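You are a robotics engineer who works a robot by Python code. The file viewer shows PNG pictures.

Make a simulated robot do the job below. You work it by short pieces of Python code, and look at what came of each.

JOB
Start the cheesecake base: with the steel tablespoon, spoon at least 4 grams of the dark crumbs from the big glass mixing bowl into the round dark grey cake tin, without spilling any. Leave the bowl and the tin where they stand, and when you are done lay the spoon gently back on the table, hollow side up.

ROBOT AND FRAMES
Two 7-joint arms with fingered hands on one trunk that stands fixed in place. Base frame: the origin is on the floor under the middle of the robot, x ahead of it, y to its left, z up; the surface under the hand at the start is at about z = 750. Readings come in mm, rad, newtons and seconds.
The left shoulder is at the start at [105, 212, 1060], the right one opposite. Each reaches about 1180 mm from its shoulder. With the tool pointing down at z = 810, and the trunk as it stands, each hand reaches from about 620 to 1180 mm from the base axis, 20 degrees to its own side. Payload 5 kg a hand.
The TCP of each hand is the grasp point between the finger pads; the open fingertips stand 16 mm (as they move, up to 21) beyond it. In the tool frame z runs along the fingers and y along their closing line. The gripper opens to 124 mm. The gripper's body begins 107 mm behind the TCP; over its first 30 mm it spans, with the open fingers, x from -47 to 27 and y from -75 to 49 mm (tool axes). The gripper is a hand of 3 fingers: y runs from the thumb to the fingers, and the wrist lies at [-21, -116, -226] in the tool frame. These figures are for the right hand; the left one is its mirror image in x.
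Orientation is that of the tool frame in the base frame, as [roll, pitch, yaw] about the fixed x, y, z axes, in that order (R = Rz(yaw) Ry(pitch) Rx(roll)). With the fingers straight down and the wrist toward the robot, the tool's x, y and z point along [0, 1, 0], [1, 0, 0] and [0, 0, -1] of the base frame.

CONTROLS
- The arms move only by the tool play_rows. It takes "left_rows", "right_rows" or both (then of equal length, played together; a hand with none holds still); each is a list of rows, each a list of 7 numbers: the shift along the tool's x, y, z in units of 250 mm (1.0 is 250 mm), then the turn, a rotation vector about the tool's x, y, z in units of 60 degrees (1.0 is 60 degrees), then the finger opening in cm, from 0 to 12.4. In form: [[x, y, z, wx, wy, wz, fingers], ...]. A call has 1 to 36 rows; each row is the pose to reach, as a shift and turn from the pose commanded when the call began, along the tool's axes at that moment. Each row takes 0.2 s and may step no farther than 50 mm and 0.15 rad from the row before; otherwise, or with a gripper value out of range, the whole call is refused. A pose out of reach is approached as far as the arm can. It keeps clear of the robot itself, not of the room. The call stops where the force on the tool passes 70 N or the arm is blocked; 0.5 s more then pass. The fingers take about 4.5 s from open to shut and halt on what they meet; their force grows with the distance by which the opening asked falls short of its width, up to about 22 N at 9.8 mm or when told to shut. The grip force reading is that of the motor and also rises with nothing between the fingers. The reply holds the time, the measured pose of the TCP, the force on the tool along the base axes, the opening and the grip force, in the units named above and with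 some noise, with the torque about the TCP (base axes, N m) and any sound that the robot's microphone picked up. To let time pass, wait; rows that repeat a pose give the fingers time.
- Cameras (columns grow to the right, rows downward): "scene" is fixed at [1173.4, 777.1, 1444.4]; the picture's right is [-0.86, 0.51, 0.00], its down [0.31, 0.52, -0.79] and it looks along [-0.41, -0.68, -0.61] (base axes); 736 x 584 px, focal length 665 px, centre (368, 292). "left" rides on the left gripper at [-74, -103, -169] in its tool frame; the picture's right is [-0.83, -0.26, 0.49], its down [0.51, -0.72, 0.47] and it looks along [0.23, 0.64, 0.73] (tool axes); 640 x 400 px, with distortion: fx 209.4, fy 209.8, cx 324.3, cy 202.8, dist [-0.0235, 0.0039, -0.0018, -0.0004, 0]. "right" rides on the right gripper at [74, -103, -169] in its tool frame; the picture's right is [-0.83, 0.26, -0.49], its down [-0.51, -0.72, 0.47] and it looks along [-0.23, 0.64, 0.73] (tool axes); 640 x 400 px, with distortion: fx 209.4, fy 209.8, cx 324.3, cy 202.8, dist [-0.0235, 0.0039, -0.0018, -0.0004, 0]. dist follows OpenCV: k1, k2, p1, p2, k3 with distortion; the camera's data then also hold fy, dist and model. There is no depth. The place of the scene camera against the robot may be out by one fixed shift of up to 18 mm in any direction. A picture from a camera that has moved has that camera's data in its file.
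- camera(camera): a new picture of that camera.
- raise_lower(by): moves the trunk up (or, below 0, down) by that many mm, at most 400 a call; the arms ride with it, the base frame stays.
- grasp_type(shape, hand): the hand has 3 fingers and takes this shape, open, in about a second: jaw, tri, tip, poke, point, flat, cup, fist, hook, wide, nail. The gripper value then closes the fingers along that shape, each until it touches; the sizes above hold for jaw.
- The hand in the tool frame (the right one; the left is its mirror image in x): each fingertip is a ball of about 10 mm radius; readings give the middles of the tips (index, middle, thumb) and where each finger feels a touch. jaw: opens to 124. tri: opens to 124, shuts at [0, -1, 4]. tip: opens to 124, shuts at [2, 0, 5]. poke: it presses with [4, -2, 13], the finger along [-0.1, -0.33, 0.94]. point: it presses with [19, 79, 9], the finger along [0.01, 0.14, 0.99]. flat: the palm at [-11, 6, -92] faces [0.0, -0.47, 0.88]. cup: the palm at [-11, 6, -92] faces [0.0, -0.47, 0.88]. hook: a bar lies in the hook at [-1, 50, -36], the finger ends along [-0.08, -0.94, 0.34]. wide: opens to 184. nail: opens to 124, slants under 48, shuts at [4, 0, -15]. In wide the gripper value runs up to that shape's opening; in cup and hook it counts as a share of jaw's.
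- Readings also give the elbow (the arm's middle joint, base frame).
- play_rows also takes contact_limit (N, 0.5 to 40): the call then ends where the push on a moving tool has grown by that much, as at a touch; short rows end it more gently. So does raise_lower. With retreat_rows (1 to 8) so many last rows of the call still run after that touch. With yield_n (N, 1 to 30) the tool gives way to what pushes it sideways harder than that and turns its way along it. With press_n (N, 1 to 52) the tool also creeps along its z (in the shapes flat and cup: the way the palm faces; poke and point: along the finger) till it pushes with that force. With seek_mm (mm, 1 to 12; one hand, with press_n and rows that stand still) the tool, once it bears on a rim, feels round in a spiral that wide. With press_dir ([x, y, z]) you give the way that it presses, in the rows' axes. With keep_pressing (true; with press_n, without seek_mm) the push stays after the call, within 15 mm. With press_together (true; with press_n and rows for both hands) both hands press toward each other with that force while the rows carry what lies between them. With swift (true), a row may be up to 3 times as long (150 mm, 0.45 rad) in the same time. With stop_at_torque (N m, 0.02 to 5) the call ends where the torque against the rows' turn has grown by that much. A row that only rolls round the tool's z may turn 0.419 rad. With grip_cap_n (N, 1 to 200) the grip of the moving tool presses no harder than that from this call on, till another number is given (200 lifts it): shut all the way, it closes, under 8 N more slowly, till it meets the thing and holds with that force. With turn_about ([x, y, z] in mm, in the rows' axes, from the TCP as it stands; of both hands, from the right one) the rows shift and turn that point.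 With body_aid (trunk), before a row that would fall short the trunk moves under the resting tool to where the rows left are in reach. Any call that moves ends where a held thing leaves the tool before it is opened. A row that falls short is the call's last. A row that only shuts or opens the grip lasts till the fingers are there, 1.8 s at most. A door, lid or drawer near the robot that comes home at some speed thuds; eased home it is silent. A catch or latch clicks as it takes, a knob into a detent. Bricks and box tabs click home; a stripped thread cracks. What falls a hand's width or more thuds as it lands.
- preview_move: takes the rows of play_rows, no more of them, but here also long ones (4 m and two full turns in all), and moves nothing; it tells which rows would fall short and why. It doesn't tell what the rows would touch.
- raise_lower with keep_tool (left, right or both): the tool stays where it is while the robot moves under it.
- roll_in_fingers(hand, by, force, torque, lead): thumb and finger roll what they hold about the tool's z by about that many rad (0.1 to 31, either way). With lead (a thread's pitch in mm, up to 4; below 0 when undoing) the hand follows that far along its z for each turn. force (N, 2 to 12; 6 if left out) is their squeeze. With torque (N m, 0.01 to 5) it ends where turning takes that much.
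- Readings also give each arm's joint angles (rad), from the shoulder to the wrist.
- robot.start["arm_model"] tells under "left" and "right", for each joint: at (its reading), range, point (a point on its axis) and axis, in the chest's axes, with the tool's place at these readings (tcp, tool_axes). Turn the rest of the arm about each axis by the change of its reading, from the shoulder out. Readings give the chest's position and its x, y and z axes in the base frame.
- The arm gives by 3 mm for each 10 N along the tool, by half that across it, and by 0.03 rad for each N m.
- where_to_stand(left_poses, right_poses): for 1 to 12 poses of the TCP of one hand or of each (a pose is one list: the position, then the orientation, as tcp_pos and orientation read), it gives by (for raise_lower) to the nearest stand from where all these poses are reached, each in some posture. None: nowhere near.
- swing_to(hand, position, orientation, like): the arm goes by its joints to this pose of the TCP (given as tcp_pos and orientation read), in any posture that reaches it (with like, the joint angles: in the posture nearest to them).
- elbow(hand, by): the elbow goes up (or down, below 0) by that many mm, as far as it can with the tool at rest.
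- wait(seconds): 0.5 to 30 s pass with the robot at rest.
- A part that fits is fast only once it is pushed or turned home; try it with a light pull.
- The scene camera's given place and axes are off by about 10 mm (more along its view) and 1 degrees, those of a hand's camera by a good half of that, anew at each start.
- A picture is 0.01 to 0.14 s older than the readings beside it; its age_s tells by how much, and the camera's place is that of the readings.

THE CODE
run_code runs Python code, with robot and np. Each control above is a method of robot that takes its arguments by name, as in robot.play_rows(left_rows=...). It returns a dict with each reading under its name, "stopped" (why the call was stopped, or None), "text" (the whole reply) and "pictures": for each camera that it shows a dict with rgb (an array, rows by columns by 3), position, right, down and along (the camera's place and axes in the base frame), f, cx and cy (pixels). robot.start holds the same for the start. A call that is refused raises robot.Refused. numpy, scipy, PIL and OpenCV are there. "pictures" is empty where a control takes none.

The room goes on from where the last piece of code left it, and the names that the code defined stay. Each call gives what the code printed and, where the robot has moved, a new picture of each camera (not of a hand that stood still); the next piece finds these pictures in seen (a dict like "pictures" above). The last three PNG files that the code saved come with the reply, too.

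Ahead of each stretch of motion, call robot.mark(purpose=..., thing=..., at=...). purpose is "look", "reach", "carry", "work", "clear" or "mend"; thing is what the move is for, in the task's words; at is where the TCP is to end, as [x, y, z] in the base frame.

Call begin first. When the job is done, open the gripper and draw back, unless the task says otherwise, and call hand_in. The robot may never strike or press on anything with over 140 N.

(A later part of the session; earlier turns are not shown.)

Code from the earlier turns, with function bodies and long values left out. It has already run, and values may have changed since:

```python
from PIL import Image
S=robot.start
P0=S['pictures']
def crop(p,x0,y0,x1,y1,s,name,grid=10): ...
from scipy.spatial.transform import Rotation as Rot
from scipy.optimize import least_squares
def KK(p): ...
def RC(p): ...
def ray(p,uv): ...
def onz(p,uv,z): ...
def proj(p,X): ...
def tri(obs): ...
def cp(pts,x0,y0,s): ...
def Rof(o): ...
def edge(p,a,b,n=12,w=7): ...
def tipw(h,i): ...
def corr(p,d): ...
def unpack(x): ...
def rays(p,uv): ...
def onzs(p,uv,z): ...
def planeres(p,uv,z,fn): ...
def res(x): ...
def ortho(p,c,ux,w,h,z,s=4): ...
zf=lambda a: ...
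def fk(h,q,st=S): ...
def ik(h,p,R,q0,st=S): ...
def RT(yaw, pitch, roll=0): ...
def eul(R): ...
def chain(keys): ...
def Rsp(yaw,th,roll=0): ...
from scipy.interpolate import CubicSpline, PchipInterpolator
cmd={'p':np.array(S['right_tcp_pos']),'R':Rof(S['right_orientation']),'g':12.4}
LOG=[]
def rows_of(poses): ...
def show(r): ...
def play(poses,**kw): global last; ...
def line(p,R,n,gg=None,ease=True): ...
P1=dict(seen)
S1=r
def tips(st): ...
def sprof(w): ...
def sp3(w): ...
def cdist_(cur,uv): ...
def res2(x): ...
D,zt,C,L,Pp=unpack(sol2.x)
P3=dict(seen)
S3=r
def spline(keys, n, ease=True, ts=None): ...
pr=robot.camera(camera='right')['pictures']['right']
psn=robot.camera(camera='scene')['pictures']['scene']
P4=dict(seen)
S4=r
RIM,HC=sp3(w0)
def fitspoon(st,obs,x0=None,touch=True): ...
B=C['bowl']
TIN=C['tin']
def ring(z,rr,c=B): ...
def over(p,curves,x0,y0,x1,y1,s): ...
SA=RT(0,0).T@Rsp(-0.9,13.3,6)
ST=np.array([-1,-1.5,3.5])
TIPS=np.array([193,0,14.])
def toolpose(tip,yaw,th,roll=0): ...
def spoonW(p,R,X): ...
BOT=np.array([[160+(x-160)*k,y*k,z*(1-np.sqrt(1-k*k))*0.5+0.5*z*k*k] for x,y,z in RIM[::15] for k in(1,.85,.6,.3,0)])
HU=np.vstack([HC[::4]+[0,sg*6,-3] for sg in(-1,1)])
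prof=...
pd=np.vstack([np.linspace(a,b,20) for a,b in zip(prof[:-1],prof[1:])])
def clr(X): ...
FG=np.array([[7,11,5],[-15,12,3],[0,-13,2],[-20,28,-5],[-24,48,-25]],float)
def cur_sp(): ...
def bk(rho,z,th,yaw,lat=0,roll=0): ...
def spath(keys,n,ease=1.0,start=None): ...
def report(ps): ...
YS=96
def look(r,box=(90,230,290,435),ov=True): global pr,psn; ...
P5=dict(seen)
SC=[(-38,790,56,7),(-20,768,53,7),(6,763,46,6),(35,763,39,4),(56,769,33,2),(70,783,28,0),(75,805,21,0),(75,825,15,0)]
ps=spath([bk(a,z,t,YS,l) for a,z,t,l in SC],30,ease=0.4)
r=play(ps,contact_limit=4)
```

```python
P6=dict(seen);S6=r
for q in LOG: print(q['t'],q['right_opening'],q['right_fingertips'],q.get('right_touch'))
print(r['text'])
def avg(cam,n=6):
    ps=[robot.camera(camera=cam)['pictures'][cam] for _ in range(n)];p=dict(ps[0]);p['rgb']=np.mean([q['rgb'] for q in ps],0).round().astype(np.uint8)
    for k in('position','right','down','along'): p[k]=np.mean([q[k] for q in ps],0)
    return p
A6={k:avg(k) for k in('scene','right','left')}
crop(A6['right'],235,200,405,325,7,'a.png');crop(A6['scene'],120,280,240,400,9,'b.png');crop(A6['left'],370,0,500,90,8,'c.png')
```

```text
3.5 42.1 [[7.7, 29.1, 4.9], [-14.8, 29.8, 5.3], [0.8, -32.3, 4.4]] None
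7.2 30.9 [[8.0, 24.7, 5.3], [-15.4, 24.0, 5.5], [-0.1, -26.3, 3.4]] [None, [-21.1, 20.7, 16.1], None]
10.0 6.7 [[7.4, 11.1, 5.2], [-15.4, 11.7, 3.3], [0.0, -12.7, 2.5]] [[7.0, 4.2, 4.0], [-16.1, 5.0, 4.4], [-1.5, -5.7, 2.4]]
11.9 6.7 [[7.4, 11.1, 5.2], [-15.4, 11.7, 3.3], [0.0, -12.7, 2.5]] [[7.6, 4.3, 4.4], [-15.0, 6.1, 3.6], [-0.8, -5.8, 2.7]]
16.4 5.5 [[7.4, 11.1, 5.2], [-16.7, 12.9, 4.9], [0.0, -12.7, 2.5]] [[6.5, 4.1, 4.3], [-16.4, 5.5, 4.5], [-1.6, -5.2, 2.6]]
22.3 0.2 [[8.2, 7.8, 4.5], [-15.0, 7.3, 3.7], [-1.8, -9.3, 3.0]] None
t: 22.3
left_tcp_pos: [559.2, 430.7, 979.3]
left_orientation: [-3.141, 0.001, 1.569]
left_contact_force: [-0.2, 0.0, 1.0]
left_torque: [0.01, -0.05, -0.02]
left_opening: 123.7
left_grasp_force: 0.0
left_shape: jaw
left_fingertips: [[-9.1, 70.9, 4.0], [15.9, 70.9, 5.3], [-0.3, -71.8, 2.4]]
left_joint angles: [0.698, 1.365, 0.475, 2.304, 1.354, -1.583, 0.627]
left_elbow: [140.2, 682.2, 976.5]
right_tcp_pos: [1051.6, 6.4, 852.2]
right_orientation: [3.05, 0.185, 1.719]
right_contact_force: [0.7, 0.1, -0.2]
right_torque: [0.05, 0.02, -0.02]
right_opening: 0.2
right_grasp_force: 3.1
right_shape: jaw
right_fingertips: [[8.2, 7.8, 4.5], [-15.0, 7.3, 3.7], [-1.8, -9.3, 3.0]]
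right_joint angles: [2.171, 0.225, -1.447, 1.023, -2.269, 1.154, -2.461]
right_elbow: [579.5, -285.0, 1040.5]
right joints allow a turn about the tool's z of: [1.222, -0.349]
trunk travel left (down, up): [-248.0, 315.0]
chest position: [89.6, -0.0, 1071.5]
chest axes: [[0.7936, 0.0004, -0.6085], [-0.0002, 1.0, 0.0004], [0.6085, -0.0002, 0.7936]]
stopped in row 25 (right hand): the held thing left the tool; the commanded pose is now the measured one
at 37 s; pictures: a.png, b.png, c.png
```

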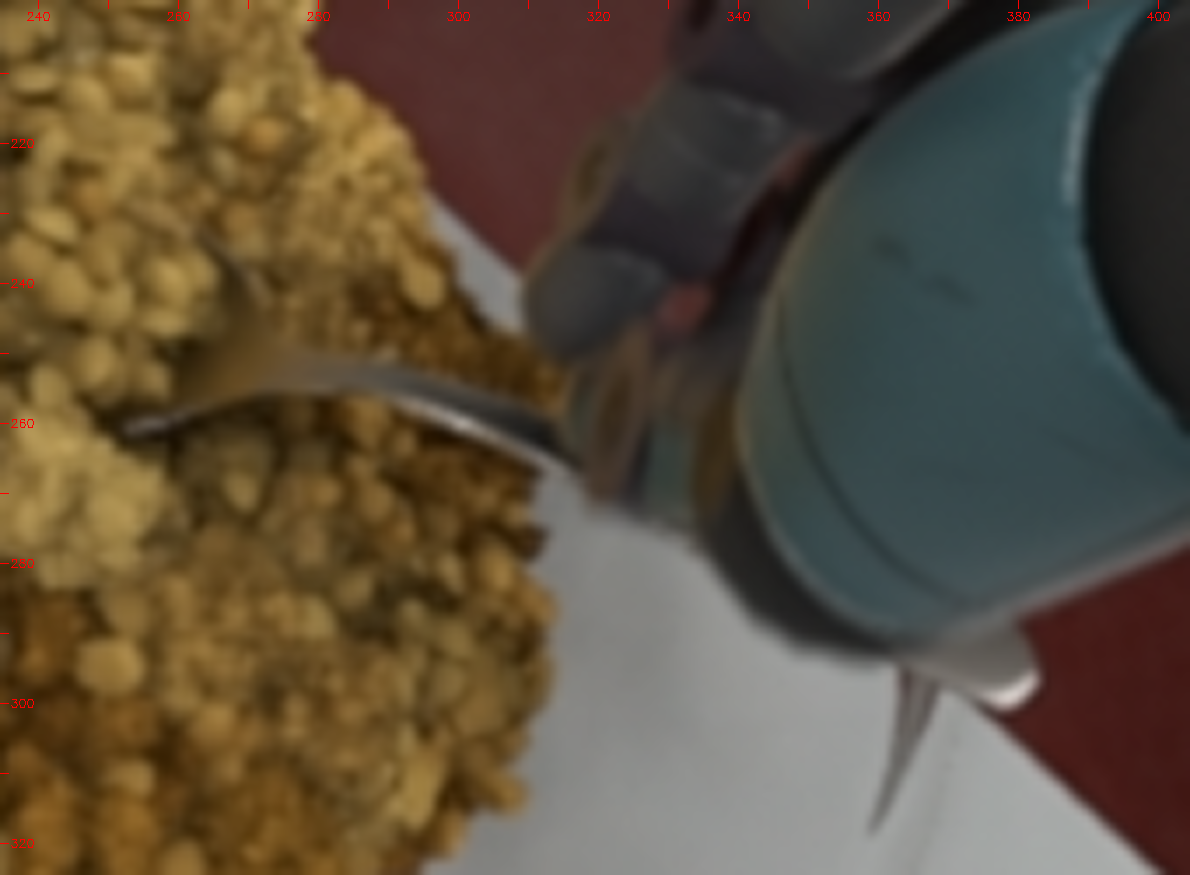

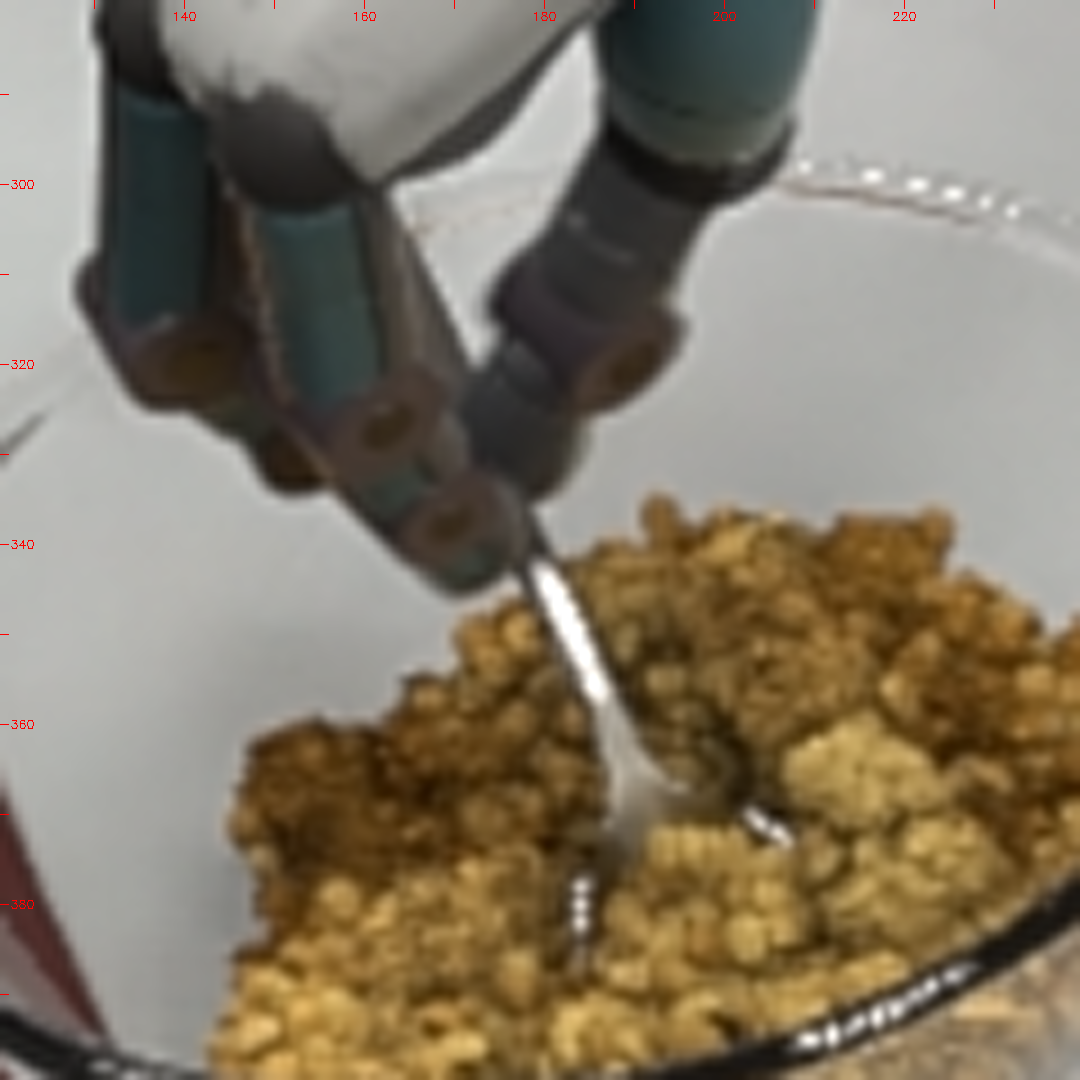

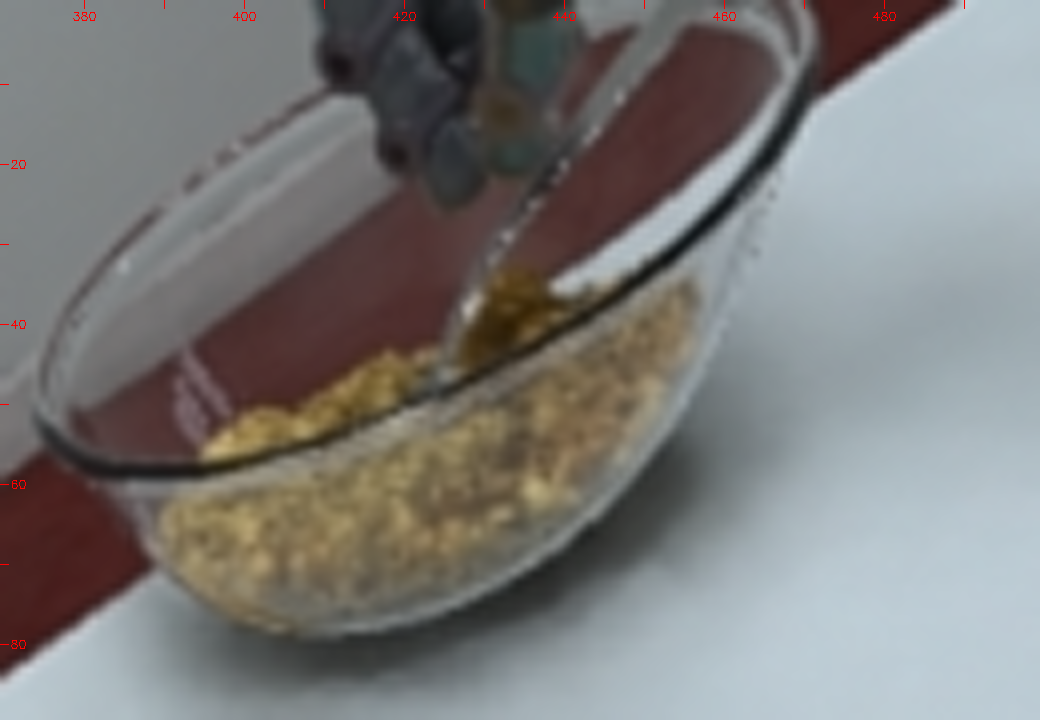

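```python
Q6={k:corr(A6[k],D[k]) for k in A6}
obs6={'right':(cp([(125,437),(190,422),(240,402),(268,300),(235,258),(200,230)],235,200,7),cp([(330,376),(400,388),(470,412),(540,442),(990,668)],235,200,7)),
'scene':(cp([(572,950),(572,890),(792,835),(750,803)],120,280,9),cp([(612,730),(585,670),(560,610),(530,545),(395,300)],120,280,9)),
'left':(np.zeros((0,2)),cp([(445,360),(470,300),(505,237),(550,180),(600,110),(650,45)],370,0,8))}
def Ww(x,X): return x[:3]+(np.atleast_2d(X)-[68,0,15])@Rsp(*x[3:]).T
def f(x):
    r=[]
    for k,(ro,ho) in obs6.items():
        r+=list(cdist_(proj(Q6[k],Ww(x,RIM)),ro))+list(cdist_(proj(Q6[k],Ww(x,HC)),ho))
    r+=list(proj(Q6['right'],Ww(x,[0,0,2]))[0]-cp([(1033,698)],235,200,7)[0])
    return np.array(r)
s6=least_squares(f,[1050,0,835,96,35,0],loss='soft_l1');X6=s6.x;print(X6,s6.fun)
print('tip',Ww(X6,TIPS),'end',Ww(X6,[0,0,2]),clr(Ww(X6,BOT)),clr(Ww(X6,HU)))
for s_ in (20,30,40,50,60,70,80): 
    q=Ww(X6,[s_,0,np.interp(s_,HC[:,0],HC[:,2])])[0];print(s_,q,np.hypot(*(q[:2]-B[:2])))
cs=[(Ww(X6,RIM[::6]),(0,255,0)),(Ww(X6,HC[::6]),(0,255,0))]
Image.fromarray(over(Q6['right'],cs,160,170,405,345,5)).save('a.png')
crop(A6['right'],165,170,325,345,7,'b.png',0)
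crop(P5['right'],0,30,235,270,5,'c.png',0)
```

```text
[1045.79   -10.709  833.325   94.049   32.405    2.567] [ 1.196  0.161  0.58   0.056 -0.183  0.051  0.224  1.217  0.638  0.662  0.387  0.159 -0.447 -0.092 -0.361  0.023 -0.056 -0.23  -0.492 -0.011 -0.558  0.426
  0.063 -0.429  0.088  0.303  0.973 -1.07 ]
tip [[1038.331   94.026  765.494]] end [[1049.755  -74.96   858.802]] 8.320691747998644 -2.1167793693476744
20 [1048.577  -56.989  849.854] 103.7390735955223
30 [1047.997  -47.325  846.446] 94.06809965286958
40 [1047.418  -37.562  843.193] 84.30000650893793
50 [1046.837  -27.947  839.707] 74.68406651307181
60 [1046.256  -18.275  836.311] 65.01580071449538
70 [1045.675   -8.687  832.784] 55.43829652018642
80 [1045.09     0.6    828.783] 46.17422289272289
at 37 s; pictures: a.png, b.png, c.png
```

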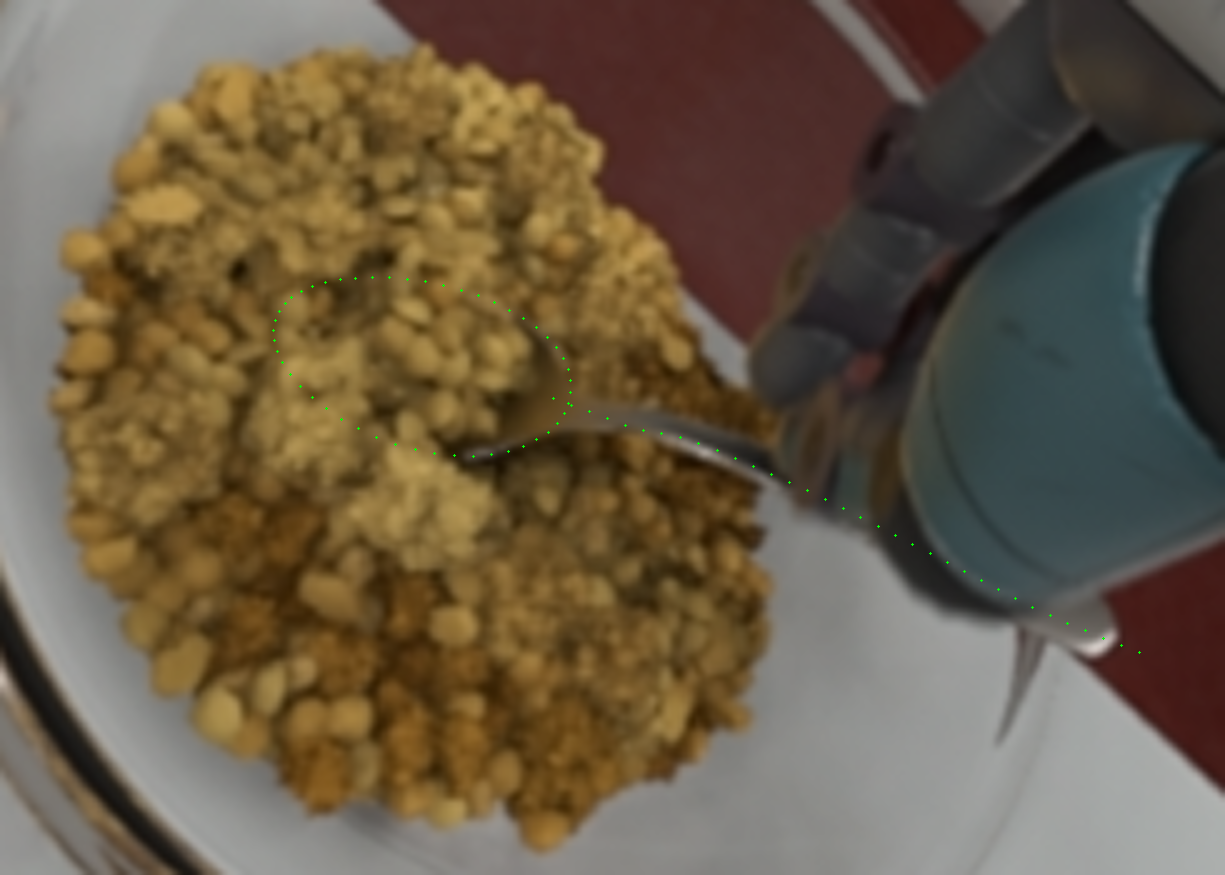

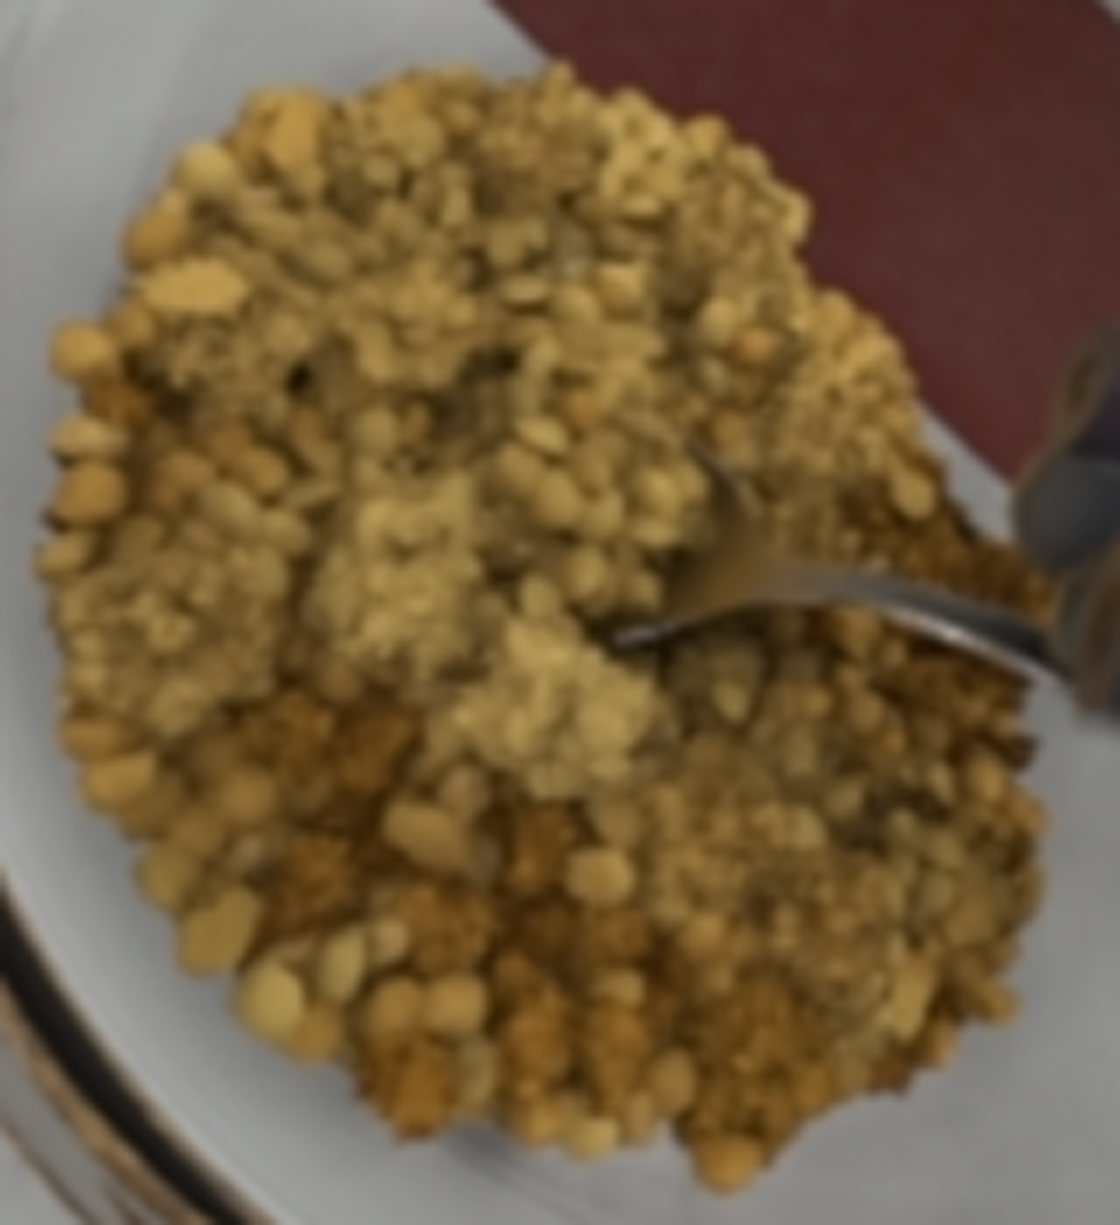

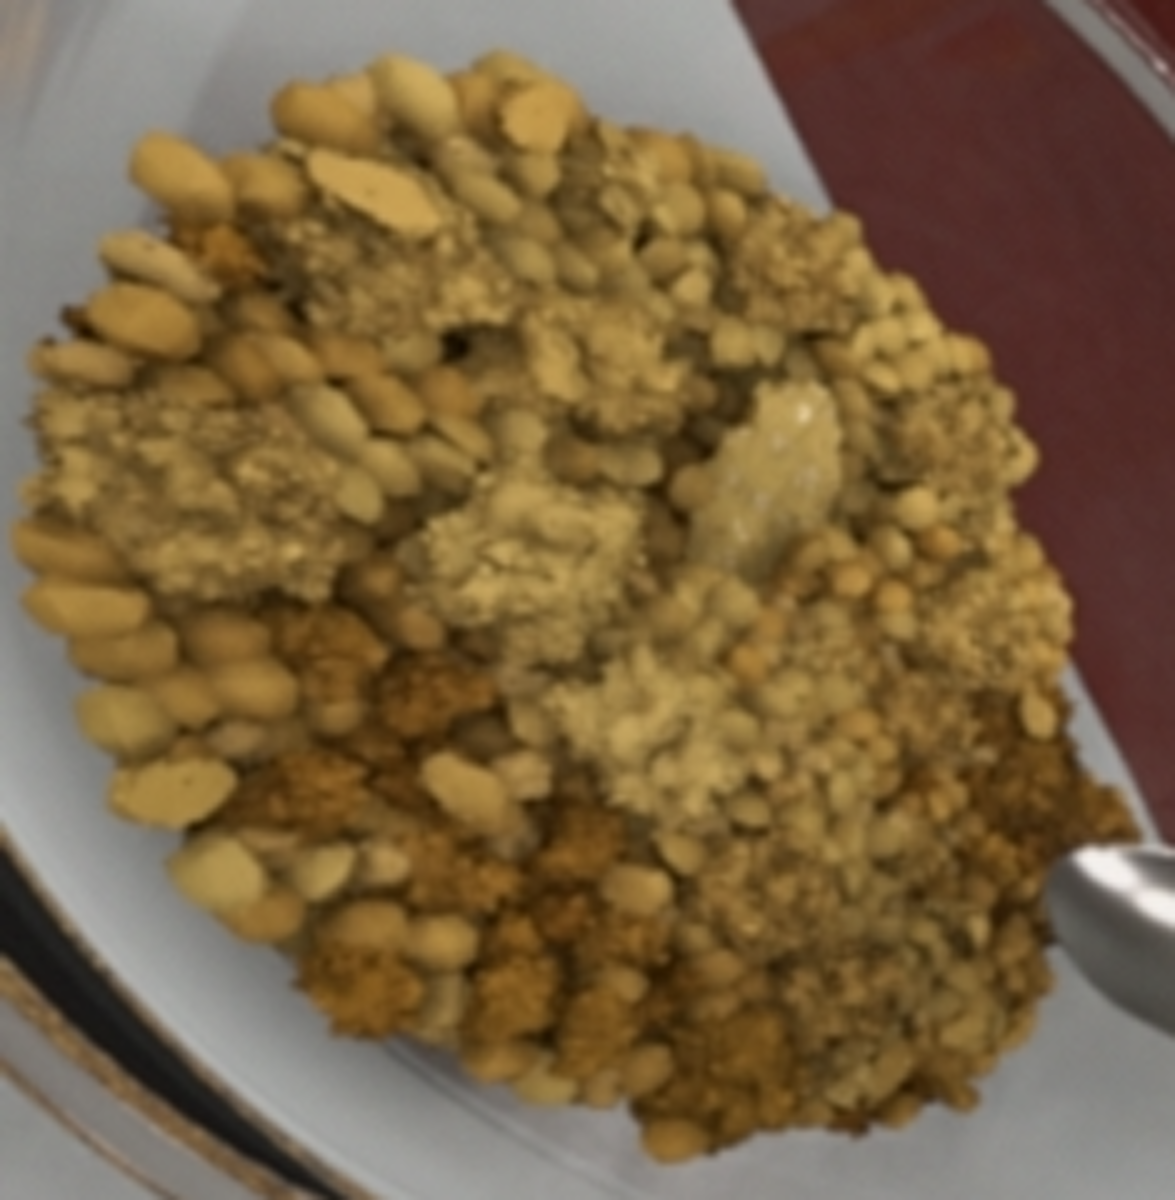

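```python
qs,qr=corr(P3['scene'],D['scene']),corr(P3['right'],D['right']);p3=np.array(S3['right_tcp_pos']);R3=Rof(S3['right_orientation'])
for nm,a,b in(('PIP',(425,320),(797,235)),('DIP',(475,415),(718,360)),('IP',(575,282),(693,570))):
    X,er=tri([(qs,cp([a],280,235,8)[0]),(qr,cp([b],180,150,5)[0])]);print(nm,R3.T@(X-p3),er)
def gam(im,g=0.55): return (255*(im/255.)**g).astype(np.uint8)
ims=[]
for Pk,Sk in((P0,S),(P1,S1),(P4,S4)):
    p=np.array(Sk['right_tcp_pos']);R=Rof(Sk['right_orientation']);t=np.array(Sk['right_fingertips'])
    cs=[(p+t@R.T,(255,0,0))]+[(p+(t[0]+np.array([[0,-7,z] for z in range(-10,11,5)]))@R.T,(0,255,0))]
    ims.append(gam(over(corr(Pk['right'],D['right']),cs,300,170,365,300,7)))
Image.fromarray(np.hstack(ims)).save('a.png')
Image.fromarray(gam(np.hstack([over(P0['scene'],[],345,85,395,145,12),over(P0['scene'],[],415,65,465,125,12)]),0.7)).save('b.png')
```

```text
PIP [ 21.577  30.879 -40.433] [array([-0.3, -0.2]), array([-0.7,  0.1])]
DIP [ 17.892  19.365 -10.385] [array([-0.5, -0.3]), array([-1.1,  0.1])]
IP [ 11.78  -25.689 -18.783] [array([0., 0.]), array([ 0., -0.])]
at 37 s; pictures: a.png, b.png
```

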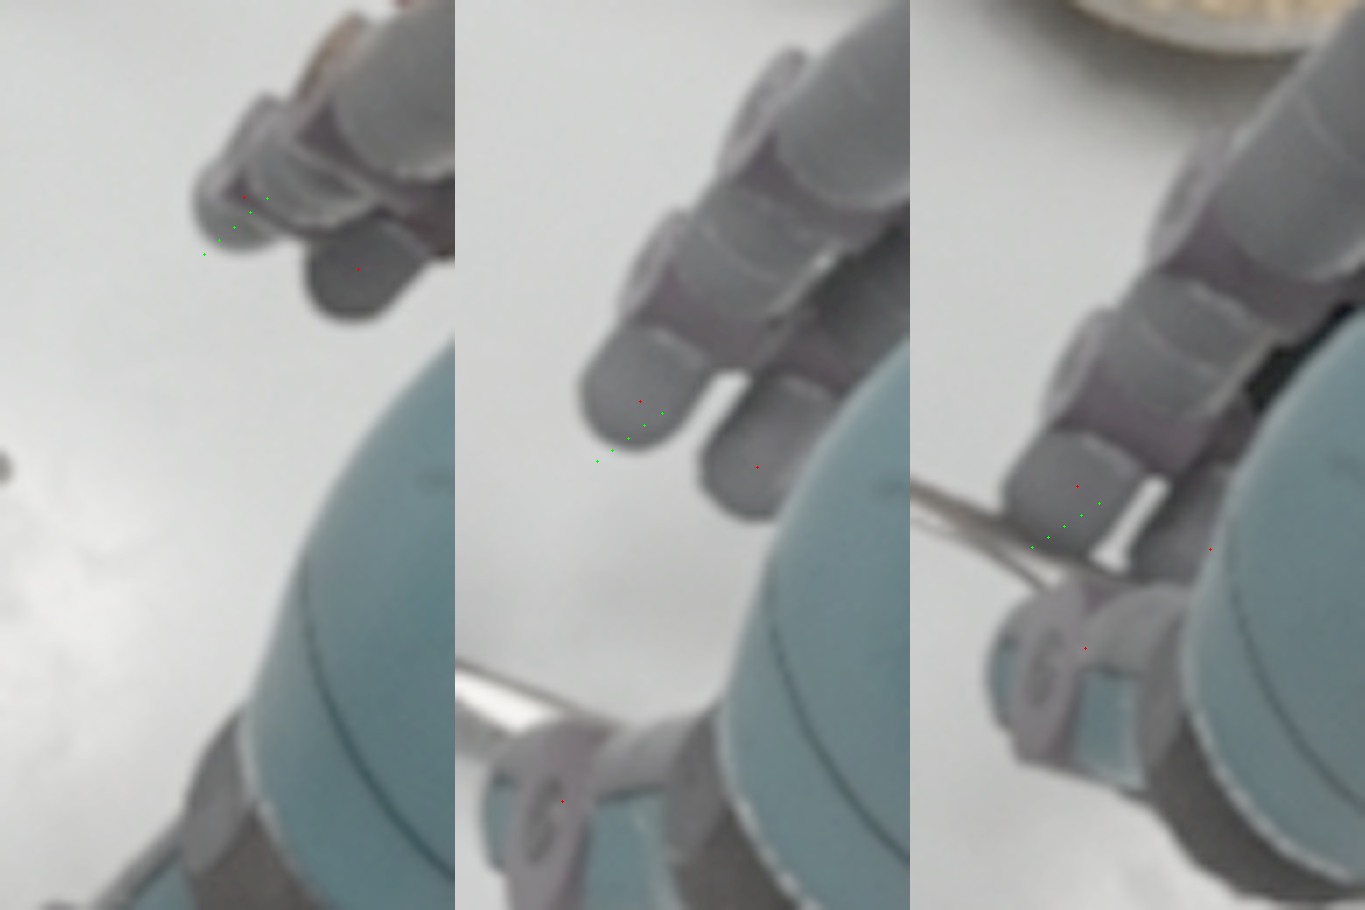

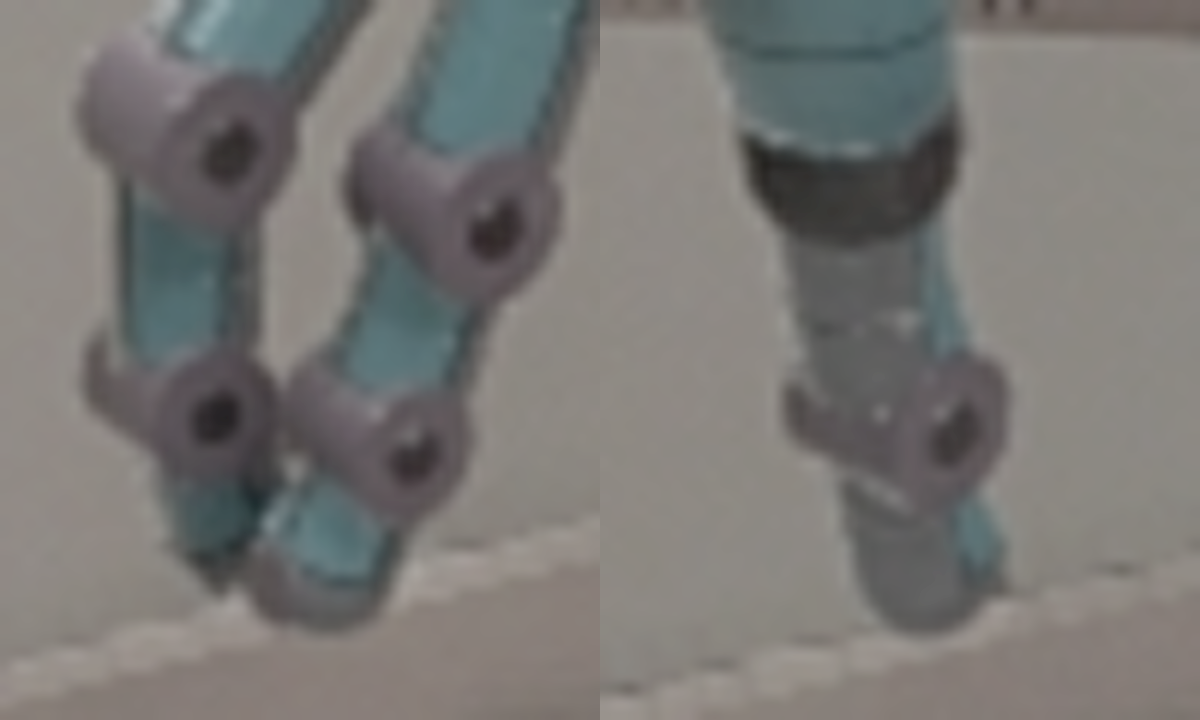

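```python
SAg=RT(0,0).T@Rsp(-0.6,12.5,3.5)
Rg=Rsp(*X6[3:])@SAg.T; pg=X6[:3]-Rg@np.array([-1,-2.3,2.8])
print(pg,Rot.from_matrix(Rg@np.diag([1,-1,-1])).as_euler('ZYX',degrees=True),Rg.T@(cmd['p']-pg))
rv=Rot.from_matrix(Rg@cmd['R'].T).as_rotvec();d0=Rg.T@(cmd['p']-pg);ps=[]
sm=lambda t:(lambda t:t*t*(3-2*t))(np.clip(t,0,1))
for i in range(1,13):
    a=sm(i/8);b=sm((i-5)/7)
    ps.append((pg+Rg@(d0*[1-a,1-a,1-b]),Rot.from_rotvec(rv*a).as_matrix()@cmd['R'],min(2.9,0.6*i)))
robot.mark(purpose='mend',thing='steel tablespoon',at=pg.round(1).tolist())
r=play(ps,contact_limit=3);print(r['right_fingertips'],r.get('right_touch'))
p=np.array(r['right_tcp_pos']);R=Rof(r['right_orientation']);print(R.T@(X6[:3]-p))
pr=robot.camera(camera='right')['pictures']['right'];psn=robot.camera(camera='scene')['pictures']['scene'];pl=robot.camera(camera='left')['pictures']['left']
cs=[(Ww(X6,RIM[::6]),(0,255,0)),(Ww(X6,HC[::6]),(0,255,0)),(tips(r),(255,0,0))]
Image.fromarray(gam(over(corr(pr,D['right']),cs,200,180,380,310,6),.75)).save('a.png')
Image.fromarray(gam(over(corr(psn,D['scene']),cs,120,280,240,400,8),.75)).save('b.png')
Image.fromarray(gam(over(corr(pl,D['left']),cs,390,0,490,70,10),.75)).save('c.png')
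```

```text
[1047.889   -8.62   835.64 ] [94.902 19.914 -0.621] [  8.131   5.204 -20.503]
t 40.6 stop None p [1047.4, -9.7, 834.1] ypr [94.9 20.  -0.7] F [0.0, 0.5, -1.1] T [0.01, 0.02, 0.0] open 30.6 0.0
[[7.7, 24.4, 5.1], [-15.3, 24.4, 5.3], [-0.1, -25.6, 3.5]] None
[-0.551 -1.702  1.005]
at 41 s; pictures: scene, right, a.png, b.png, c.png
```

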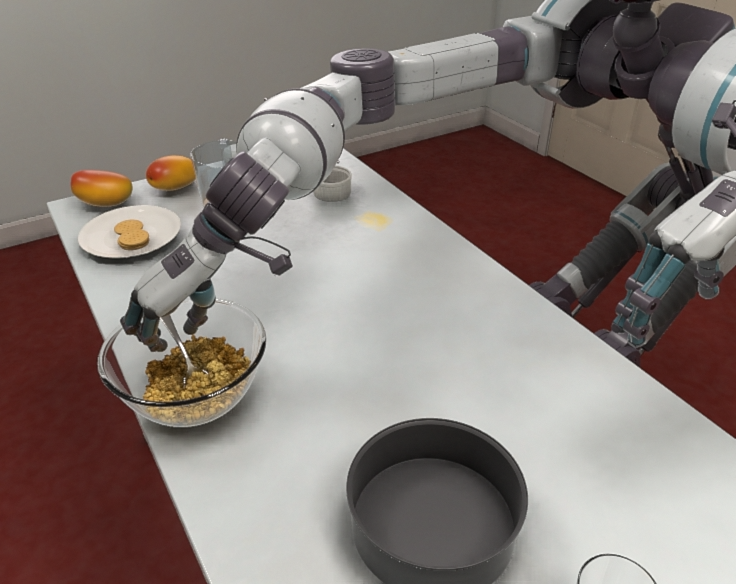

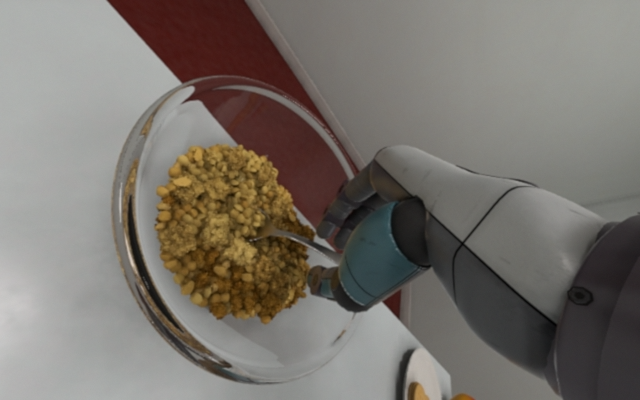

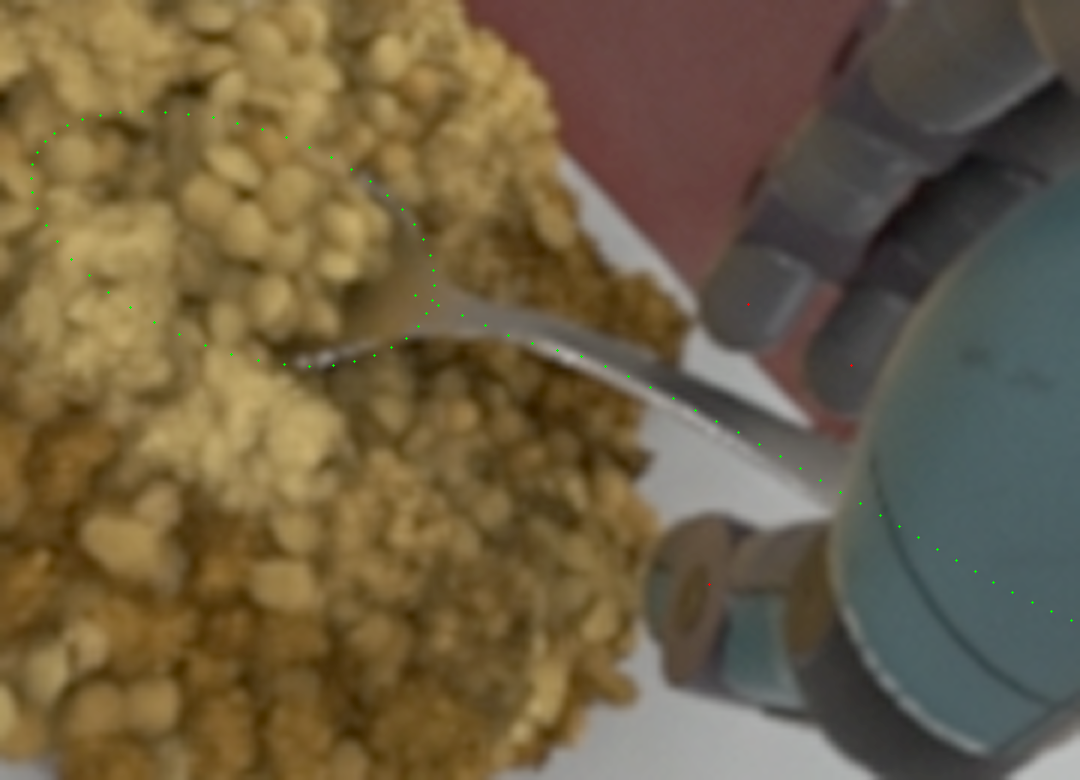

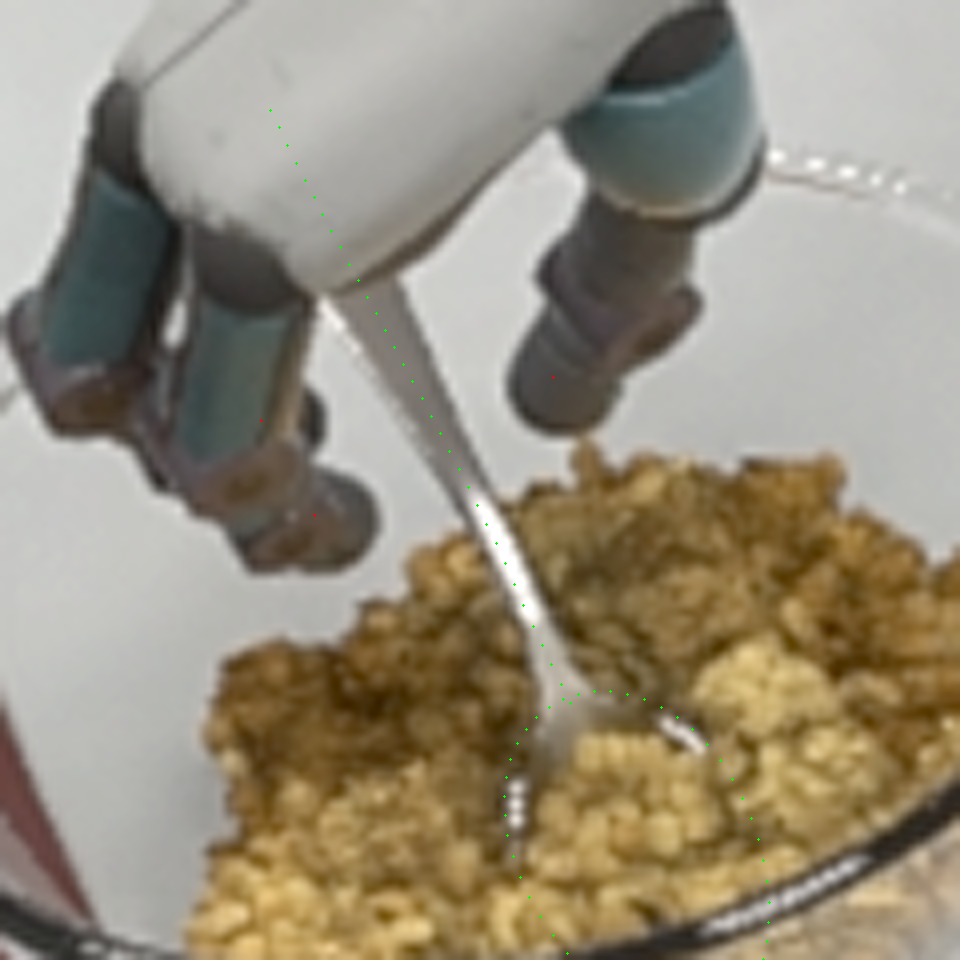

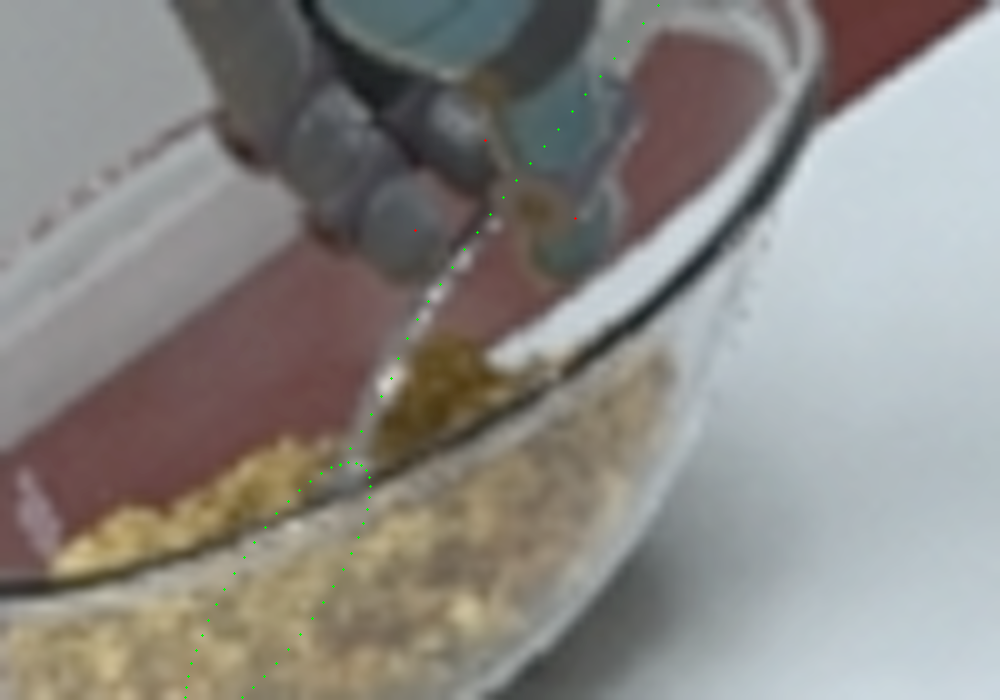

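```python
pt=cmd['p']+cmd['R']@np.array([0,1.0,-1.8])
r=play(line(pt,cmd['R'],3,1.8)+[(pt,cmd['R'],0.0)]*3);print(r['right_fingertips'],r.get('right_touch'),r.get('right_mean force'))
p=np.array(r['right_tcp_pos']);R=Rof(r['right_orientation']);print(R.T@(X6[:3]-p))
def look2(r,box=(110,270,260,420)):
    global pr,psn
    pr=robot.camera(camera='right')['pictures']['right'];psn=robot.camera(camera='scene')['pictures']['scene']
    p=np.array(r['right_tcp_pos']);R=Rof(r['right_orientation'])
    cs=[(spoonW(p,R,RIM[::8]),(0,255,0)),(spoonW(p,R,HC[::8]),(0,255,0))]
    Image.fromarray(gam(over(corr(pr,D['right']),cs,180,160,360,300,6),.8)).save('a.png')
    Image.fromarray(gam(over(corr(psn,D['scene']),cs,*box,6),.8)).save('b.png')
look2(r)
```

```text
t 44.4 stop None p [1048.4, -8.9, 835.6] ypr [95.  19.8 -0.8] F [0.5, -0.4, 0.2] T [-0.04, 0.01, 0.03] open 5.2 22.2
[[9.0, 10.1, 5.4], [-14.8, 12.4, 4.8], [0.8, -12.7, 3.5]] [[9.1, 3.8, 3.8], [-16.0, 5.5, 3.7], [-0.4, -6.2, 3.7]] [-0.04, -0.02, -0.02]
[-0.71  -2.796  2.634]
at 46 s; pictures: scene, right, a.png, b.png
```

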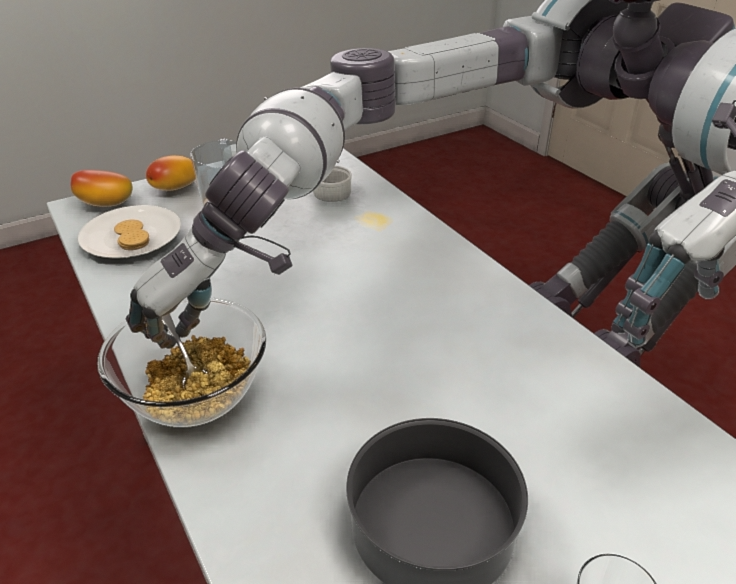

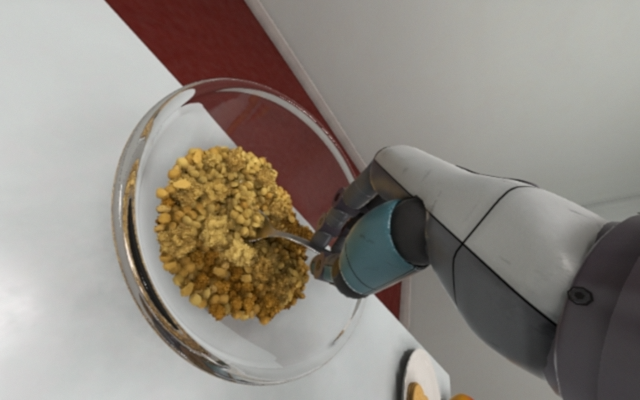

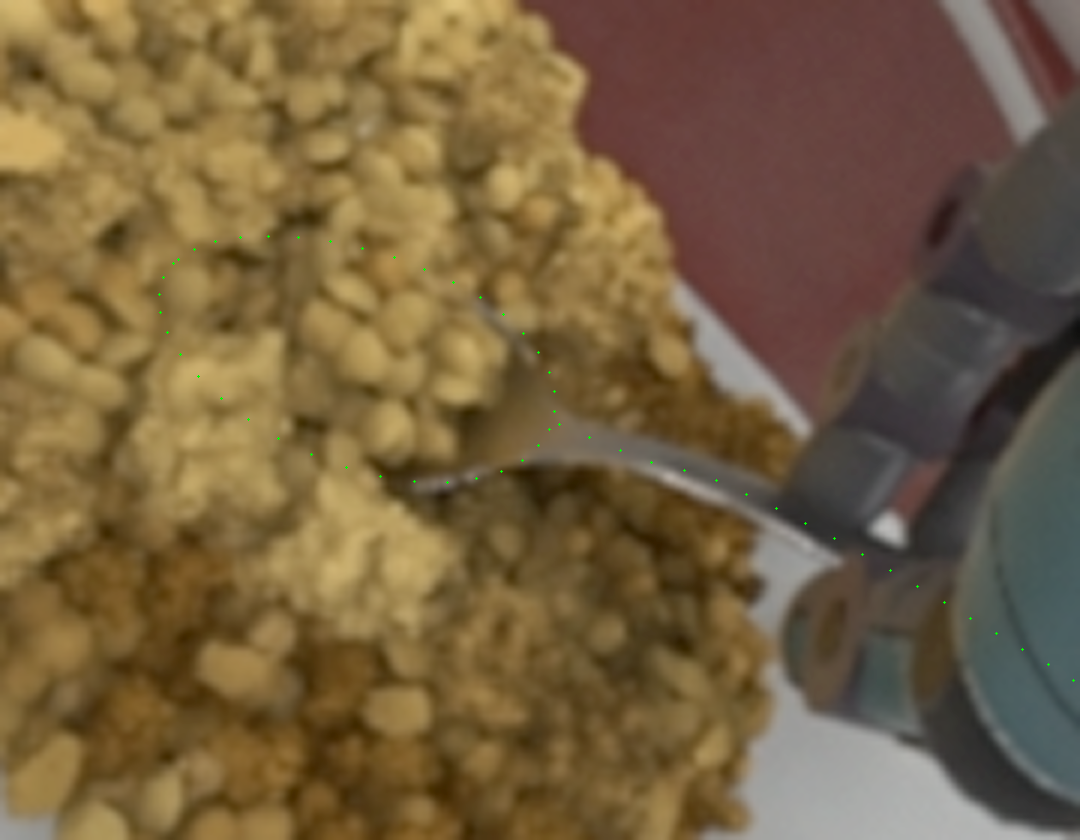

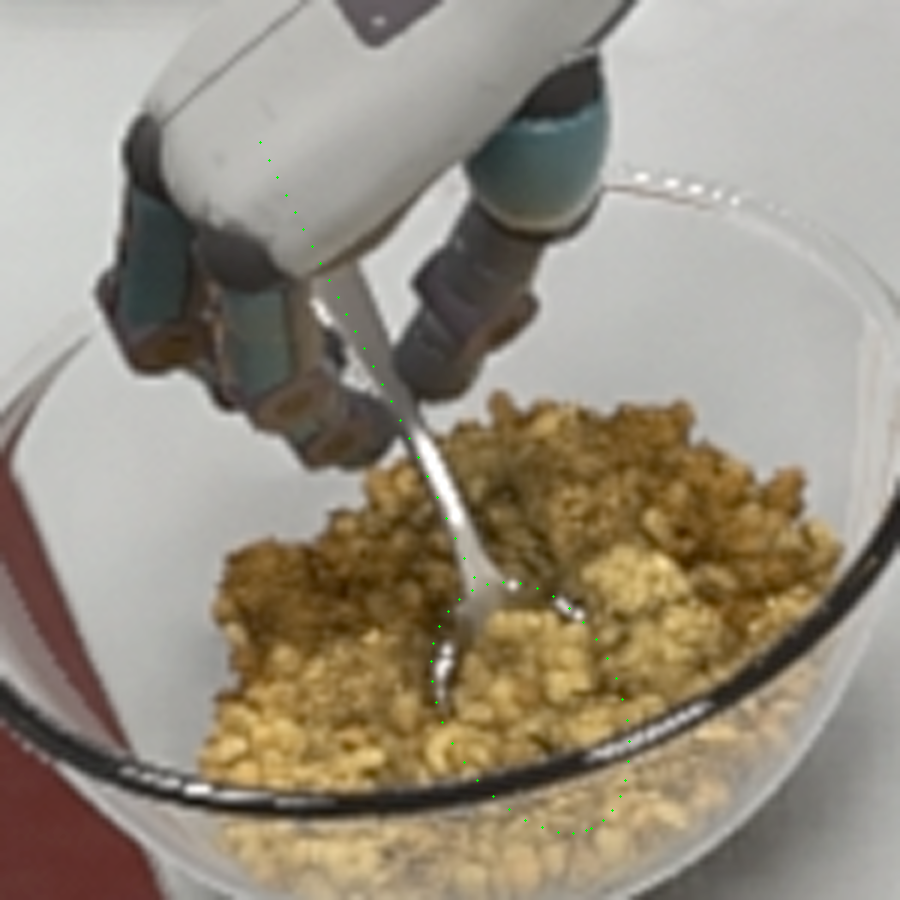

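```python
SA=RT(0,0).T@Rsp(-0.9,13.0,3.5);ST=np.array([-1,-2.5,3.5])
k0=cur_sp();print(k0)
ps=spath([k0+[0,0,8,0,-1.5,-1],k0+[0,0,20,0,-5,-2]],10,ease=0.4);report(ps[::3])
robot.mark(purpose='work',thing='dark crumbs in the big glass mixing bowl',at=ps[-1][0].round(1).tolist())
r=play(ps,stop_at_torque=0.11);print(r['right_fingertips'],r.get('right_touch'));look2(r)
```

```text
[1039.778   93.925  765.632   93.692   32.9      2.44 ]
[1040.   94.  767.] [1049.   -8.  838.] bowl 10.0 handle -0.3 fingers 18.2
[1040.   94.  774.] [1049.  -10.  843.] bowl 16.1 handle 1.9 fingers 17.9
[1040.   94.  781.] [1049.  -12.  846.] bowl 22.7 handle 3.1 fingers 16.9
[1040.   94.  786.] [1049.  -14.  848.] bowl 27.4 handle 3.0 fingers 15.5
t 49.6 stop None p [1048.6, -13.0, 846.8] ypr [95.1 15.  -2.7] F [0.0, -0.8, 0.0] T [-0.03, 0.0, -0.02] open 3.6 21.5
[[8.0, 9.8, 5.1], [-14.2, 10.9, 3.8], [-0.1, -13.6, 4.0]] [[7.6, 3.9, 4.2], [-16.7, 4.3, 3.4], [-0.6, -6.1, 4.3]]
at 51 s; pictures: scene, right, a.png, b.png
```

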